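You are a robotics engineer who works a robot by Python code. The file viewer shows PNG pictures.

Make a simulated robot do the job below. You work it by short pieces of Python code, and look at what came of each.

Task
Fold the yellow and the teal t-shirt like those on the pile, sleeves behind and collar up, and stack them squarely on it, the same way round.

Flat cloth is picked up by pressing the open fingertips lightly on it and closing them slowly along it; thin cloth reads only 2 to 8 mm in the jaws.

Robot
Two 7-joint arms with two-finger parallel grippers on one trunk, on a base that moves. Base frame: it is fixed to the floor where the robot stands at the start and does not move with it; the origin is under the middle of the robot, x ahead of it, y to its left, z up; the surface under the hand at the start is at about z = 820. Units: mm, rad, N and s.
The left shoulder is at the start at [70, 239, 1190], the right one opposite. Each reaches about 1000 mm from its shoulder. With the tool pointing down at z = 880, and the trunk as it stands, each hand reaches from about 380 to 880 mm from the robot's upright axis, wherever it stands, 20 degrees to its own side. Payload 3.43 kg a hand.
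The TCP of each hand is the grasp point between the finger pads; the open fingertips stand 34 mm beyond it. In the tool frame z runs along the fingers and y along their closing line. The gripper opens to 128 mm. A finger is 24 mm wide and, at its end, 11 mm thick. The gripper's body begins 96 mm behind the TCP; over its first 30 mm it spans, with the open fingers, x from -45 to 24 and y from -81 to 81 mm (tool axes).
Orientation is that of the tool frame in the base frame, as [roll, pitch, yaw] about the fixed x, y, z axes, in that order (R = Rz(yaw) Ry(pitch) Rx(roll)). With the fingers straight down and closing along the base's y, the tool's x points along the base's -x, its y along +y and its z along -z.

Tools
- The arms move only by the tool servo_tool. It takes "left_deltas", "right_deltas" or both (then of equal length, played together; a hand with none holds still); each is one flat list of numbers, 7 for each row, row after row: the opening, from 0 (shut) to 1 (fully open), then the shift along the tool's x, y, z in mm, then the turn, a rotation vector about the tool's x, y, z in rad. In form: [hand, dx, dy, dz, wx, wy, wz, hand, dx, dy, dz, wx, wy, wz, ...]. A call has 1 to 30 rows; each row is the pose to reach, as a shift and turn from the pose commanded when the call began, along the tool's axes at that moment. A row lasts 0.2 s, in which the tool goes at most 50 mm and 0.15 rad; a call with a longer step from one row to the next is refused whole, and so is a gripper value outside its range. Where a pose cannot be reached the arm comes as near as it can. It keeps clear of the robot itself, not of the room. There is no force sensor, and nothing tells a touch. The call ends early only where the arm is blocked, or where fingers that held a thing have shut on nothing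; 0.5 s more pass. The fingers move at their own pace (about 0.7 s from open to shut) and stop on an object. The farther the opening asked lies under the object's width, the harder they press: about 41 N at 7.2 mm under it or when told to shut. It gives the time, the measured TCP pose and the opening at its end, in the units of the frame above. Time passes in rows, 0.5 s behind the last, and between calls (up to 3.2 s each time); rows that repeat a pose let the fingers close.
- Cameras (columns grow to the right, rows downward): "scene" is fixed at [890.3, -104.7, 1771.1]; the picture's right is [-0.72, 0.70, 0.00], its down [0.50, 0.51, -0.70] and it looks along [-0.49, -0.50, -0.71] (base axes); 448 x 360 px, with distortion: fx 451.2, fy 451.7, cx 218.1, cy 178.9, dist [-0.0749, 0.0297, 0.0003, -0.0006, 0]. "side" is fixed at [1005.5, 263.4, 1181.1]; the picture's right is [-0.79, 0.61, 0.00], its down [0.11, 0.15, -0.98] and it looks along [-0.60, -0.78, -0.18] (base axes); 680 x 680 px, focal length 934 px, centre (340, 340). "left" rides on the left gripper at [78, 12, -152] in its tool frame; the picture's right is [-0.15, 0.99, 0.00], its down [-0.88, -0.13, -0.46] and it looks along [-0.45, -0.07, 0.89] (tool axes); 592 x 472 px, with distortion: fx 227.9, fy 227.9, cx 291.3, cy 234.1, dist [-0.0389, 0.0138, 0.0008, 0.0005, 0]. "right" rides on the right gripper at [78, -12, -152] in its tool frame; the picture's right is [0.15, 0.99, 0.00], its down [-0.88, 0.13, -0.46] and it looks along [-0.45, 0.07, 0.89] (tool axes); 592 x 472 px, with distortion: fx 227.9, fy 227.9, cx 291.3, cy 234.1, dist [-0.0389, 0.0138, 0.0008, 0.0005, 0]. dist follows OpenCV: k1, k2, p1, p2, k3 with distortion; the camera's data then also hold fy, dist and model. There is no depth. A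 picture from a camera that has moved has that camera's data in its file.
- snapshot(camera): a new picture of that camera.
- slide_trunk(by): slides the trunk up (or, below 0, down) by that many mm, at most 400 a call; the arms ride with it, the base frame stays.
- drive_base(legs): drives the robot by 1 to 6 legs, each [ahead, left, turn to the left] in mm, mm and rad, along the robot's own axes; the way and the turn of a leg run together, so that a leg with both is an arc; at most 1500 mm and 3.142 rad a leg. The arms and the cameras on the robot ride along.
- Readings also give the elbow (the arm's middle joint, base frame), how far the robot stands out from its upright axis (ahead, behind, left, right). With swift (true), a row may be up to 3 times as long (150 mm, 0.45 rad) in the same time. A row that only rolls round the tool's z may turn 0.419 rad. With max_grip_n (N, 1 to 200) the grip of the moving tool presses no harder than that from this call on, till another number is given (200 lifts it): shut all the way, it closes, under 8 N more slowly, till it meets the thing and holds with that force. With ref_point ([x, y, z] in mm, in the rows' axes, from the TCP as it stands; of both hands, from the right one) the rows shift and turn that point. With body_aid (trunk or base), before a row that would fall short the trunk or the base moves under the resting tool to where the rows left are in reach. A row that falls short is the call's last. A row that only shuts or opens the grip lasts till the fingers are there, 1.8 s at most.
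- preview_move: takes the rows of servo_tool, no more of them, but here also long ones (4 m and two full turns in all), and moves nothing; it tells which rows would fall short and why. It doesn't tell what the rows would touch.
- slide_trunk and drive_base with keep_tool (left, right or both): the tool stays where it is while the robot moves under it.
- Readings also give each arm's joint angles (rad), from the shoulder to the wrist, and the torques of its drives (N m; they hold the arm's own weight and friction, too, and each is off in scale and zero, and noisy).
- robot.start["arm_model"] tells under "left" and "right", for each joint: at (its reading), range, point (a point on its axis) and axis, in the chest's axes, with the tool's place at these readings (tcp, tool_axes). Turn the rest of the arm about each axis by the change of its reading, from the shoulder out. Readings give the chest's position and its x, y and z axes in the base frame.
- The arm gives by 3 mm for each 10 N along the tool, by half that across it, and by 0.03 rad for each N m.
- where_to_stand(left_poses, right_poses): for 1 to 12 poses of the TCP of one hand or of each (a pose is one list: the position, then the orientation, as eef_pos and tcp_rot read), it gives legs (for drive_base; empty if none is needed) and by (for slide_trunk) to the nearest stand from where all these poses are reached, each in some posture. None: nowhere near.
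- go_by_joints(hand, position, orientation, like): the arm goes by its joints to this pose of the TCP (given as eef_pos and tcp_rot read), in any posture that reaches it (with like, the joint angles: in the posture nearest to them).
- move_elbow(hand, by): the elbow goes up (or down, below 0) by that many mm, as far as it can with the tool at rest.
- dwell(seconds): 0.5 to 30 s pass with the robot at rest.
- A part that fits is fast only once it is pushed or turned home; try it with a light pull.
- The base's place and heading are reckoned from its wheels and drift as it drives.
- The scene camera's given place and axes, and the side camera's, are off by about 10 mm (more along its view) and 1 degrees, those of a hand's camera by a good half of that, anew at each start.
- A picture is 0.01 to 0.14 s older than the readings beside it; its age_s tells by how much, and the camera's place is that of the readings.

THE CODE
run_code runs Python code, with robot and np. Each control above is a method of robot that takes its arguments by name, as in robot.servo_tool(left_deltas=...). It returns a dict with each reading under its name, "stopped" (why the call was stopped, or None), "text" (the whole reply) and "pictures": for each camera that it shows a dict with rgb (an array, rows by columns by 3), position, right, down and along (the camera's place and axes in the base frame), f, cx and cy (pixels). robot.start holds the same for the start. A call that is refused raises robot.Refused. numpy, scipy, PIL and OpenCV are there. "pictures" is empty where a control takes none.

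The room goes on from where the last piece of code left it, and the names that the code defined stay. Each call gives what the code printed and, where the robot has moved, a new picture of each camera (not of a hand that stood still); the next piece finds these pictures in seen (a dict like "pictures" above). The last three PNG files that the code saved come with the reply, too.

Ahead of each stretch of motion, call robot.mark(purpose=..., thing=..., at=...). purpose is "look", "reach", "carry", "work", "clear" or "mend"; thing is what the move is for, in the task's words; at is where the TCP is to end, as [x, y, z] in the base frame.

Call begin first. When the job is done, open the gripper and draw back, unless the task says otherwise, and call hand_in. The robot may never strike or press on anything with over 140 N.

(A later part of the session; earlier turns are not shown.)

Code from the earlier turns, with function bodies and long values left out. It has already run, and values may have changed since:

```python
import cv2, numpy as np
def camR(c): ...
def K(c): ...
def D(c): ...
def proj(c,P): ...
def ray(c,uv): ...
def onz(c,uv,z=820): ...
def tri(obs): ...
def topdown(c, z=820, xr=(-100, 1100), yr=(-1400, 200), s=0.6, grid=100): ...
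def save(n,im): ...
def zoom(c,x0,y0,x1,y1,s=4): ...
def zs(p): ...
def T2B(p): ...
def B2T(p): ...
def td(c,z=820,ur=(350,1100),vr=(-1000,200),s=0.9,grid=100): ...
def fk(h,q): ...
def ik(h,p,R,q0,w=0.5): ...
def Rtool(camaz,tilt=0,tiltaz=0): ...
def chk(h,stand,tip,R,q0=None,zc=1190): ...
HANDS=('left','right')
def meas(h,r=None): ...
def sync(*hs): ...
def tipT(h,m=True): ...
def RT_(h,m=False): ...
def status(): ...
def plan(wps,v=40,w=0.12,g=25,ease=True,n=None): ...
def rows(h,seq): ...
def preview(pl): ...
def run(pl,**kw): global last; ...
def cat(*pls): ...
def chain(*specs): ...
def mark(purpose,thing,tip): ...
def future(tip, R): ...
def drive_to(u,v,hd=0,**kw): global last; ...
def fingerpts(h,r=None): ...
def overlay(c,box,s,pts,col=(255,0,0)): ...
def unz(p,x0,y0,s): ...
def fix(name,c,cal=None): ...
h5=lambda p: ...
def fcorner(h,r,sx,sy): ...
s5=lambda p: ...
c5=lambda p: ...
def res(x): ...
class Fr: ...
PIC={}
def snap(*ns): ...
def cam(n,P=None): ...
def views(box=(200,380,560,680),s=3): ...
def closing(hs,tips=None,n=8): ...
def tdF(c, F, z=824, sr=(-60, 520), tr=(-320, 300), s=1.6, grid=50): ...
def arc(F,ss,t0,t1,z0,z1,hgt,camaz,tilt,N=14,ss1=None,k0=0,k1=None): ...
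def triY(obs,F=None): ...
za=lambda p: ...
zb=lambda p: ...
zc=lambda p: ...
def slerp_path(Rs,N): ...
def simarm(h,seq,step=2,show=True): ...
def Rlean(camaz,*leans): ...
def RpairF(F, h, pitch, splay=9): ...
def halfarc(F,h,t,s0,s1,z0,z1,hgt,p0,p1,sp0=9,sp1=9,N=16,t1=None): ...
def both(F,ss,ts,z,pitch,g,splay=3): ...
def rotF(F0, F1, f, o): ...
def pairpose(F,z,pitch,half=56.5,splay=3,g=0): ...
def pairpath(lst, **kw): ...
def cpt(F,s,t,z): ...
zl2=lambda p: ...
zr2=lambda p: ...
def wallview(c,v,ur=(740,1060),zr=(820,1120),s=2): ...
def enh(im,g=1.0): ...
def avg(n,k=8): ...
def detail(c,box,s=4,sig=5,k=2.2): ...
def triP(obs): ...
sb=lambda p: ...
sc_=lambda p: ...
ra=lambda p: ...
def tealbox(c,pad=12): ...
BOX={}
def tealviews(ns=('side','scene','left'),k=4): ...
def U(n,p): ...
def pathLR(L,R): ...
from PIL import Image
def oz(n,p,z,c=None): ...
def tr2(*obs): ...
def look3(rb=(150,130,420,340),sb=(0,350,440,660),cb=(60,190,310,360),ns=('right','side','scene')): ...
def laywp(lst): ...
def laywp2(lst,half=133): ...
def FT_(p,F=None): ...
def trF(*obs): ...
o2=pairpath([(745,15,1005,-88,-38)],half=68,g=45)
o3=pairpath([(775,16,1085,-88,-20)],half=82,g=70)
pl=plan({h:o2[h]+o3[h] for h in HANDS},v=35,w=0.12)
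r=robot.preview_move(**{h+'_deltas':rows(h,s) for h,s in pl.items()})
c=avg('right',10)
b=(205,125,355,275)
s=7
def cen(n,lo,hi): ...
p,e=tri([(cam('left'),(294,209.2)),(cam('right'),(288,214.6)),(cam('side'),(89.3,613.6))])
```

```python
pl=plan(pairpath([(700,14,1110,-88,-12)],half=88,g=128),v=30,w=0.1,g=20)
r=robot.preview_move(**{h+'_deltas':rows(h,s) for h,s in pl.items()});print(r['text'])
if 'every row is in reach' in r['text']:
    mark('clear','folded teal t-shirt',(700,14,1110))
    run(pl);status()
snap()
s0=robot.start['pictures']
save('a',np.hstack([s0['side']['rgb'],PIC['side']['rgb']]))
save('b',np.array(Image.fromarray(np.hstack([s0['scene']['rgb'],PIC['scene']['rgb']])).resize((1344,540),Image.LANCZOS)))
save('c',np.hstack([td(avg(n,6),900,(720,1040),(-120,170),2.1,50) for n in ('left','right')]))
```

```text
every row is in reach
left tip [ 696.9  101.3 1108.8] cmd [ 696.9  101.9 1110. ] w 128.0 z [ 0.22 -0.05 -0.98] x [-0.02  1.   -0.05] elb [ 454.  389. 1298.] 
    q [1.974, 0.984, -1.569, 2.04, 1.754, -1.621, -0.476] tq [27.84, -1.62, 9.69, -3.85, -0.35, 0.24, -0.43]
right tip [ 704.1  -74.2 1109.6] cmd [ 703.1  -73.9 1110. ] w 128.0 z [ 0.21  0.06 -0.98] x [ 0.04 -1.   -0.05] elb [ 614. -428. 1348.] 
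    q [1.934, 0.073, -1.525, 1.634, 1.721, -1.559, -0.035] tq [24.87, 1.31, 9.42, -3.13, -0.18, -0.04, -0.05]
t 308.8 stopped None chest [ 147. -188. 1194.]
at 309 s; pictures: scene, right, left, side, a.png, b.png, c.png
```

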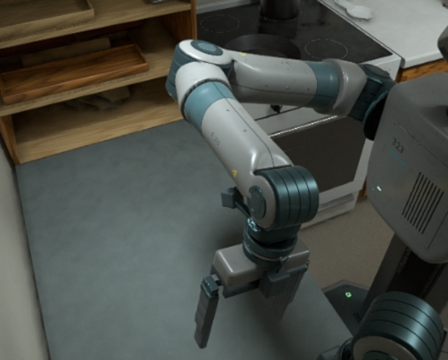

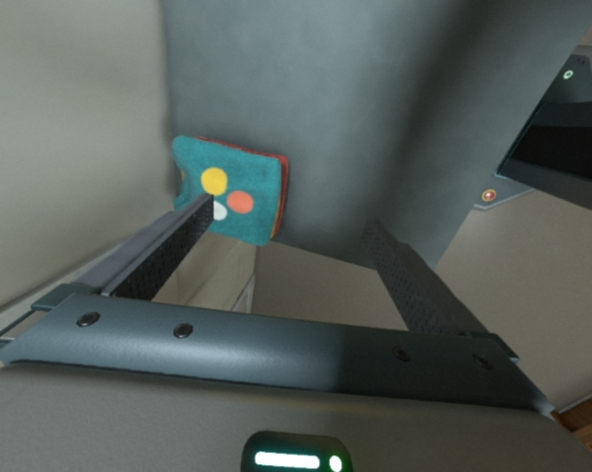

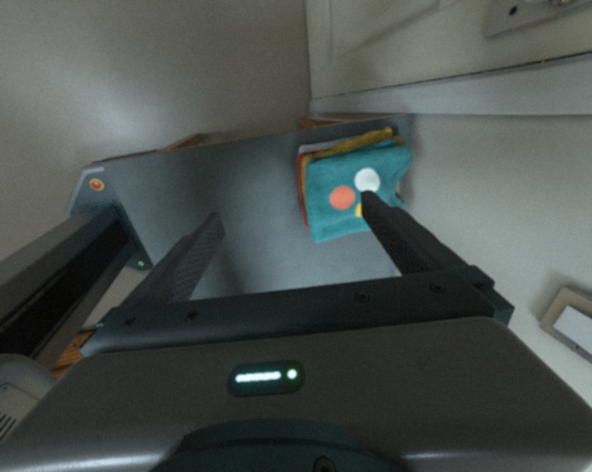

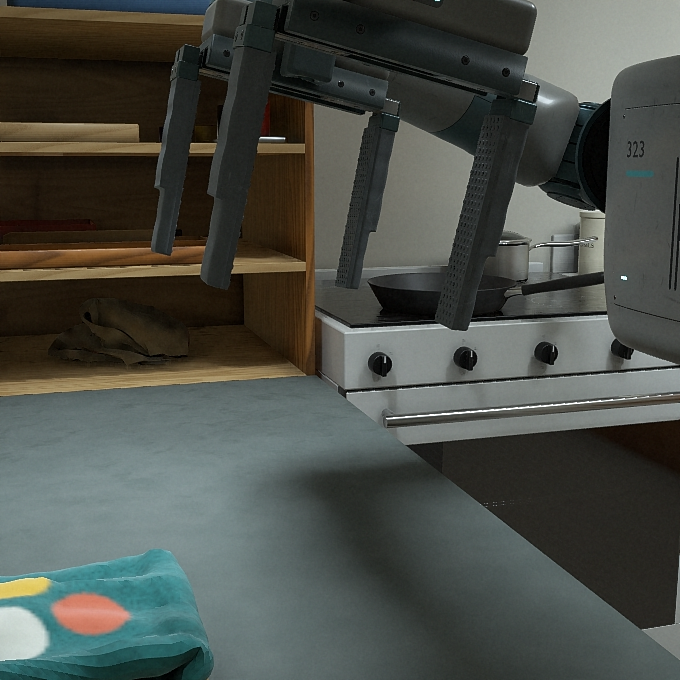

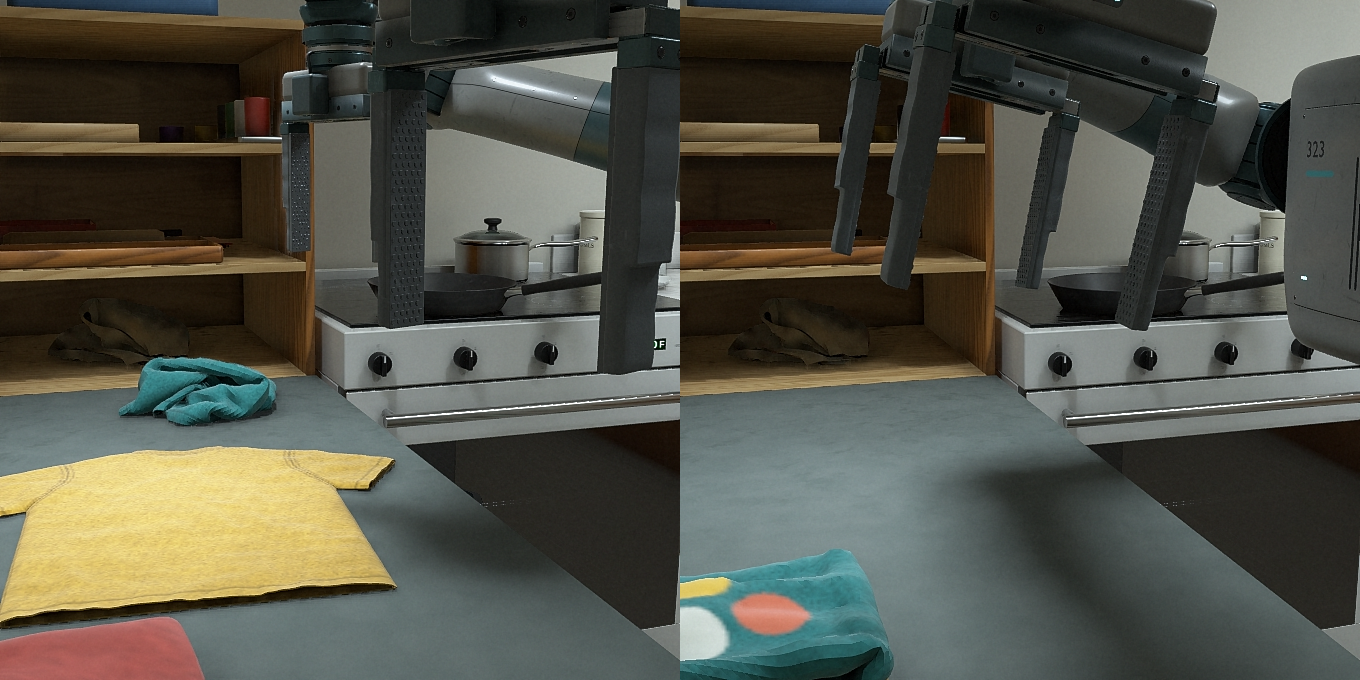

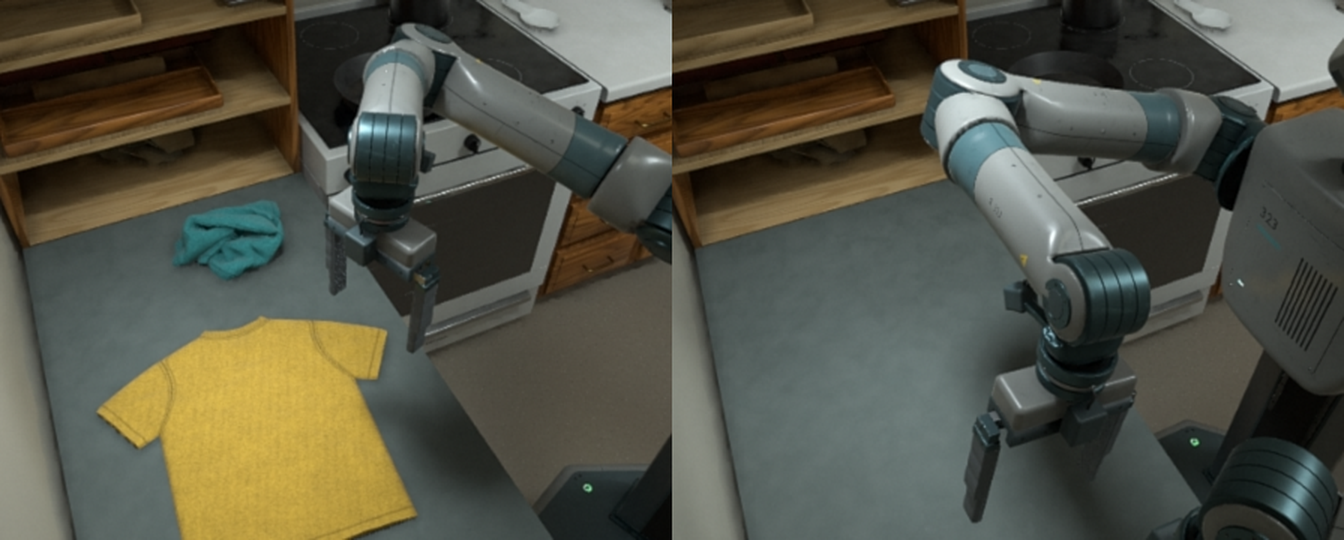

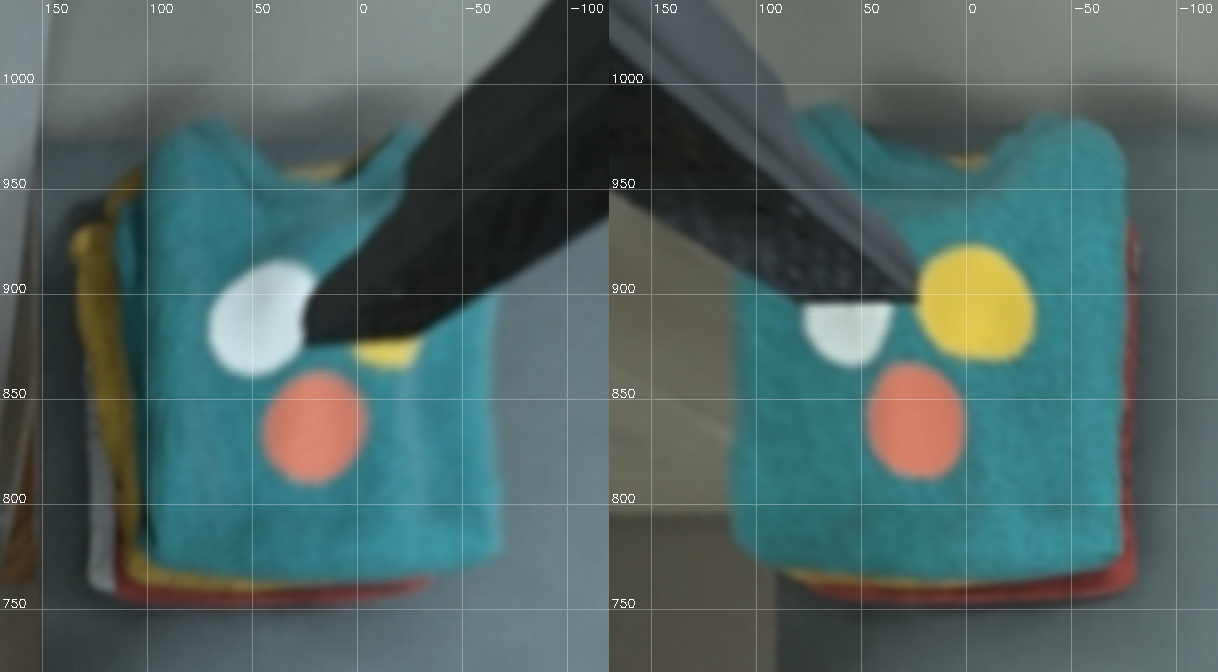

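Request:
hand_in()

```text
Handed in.
```

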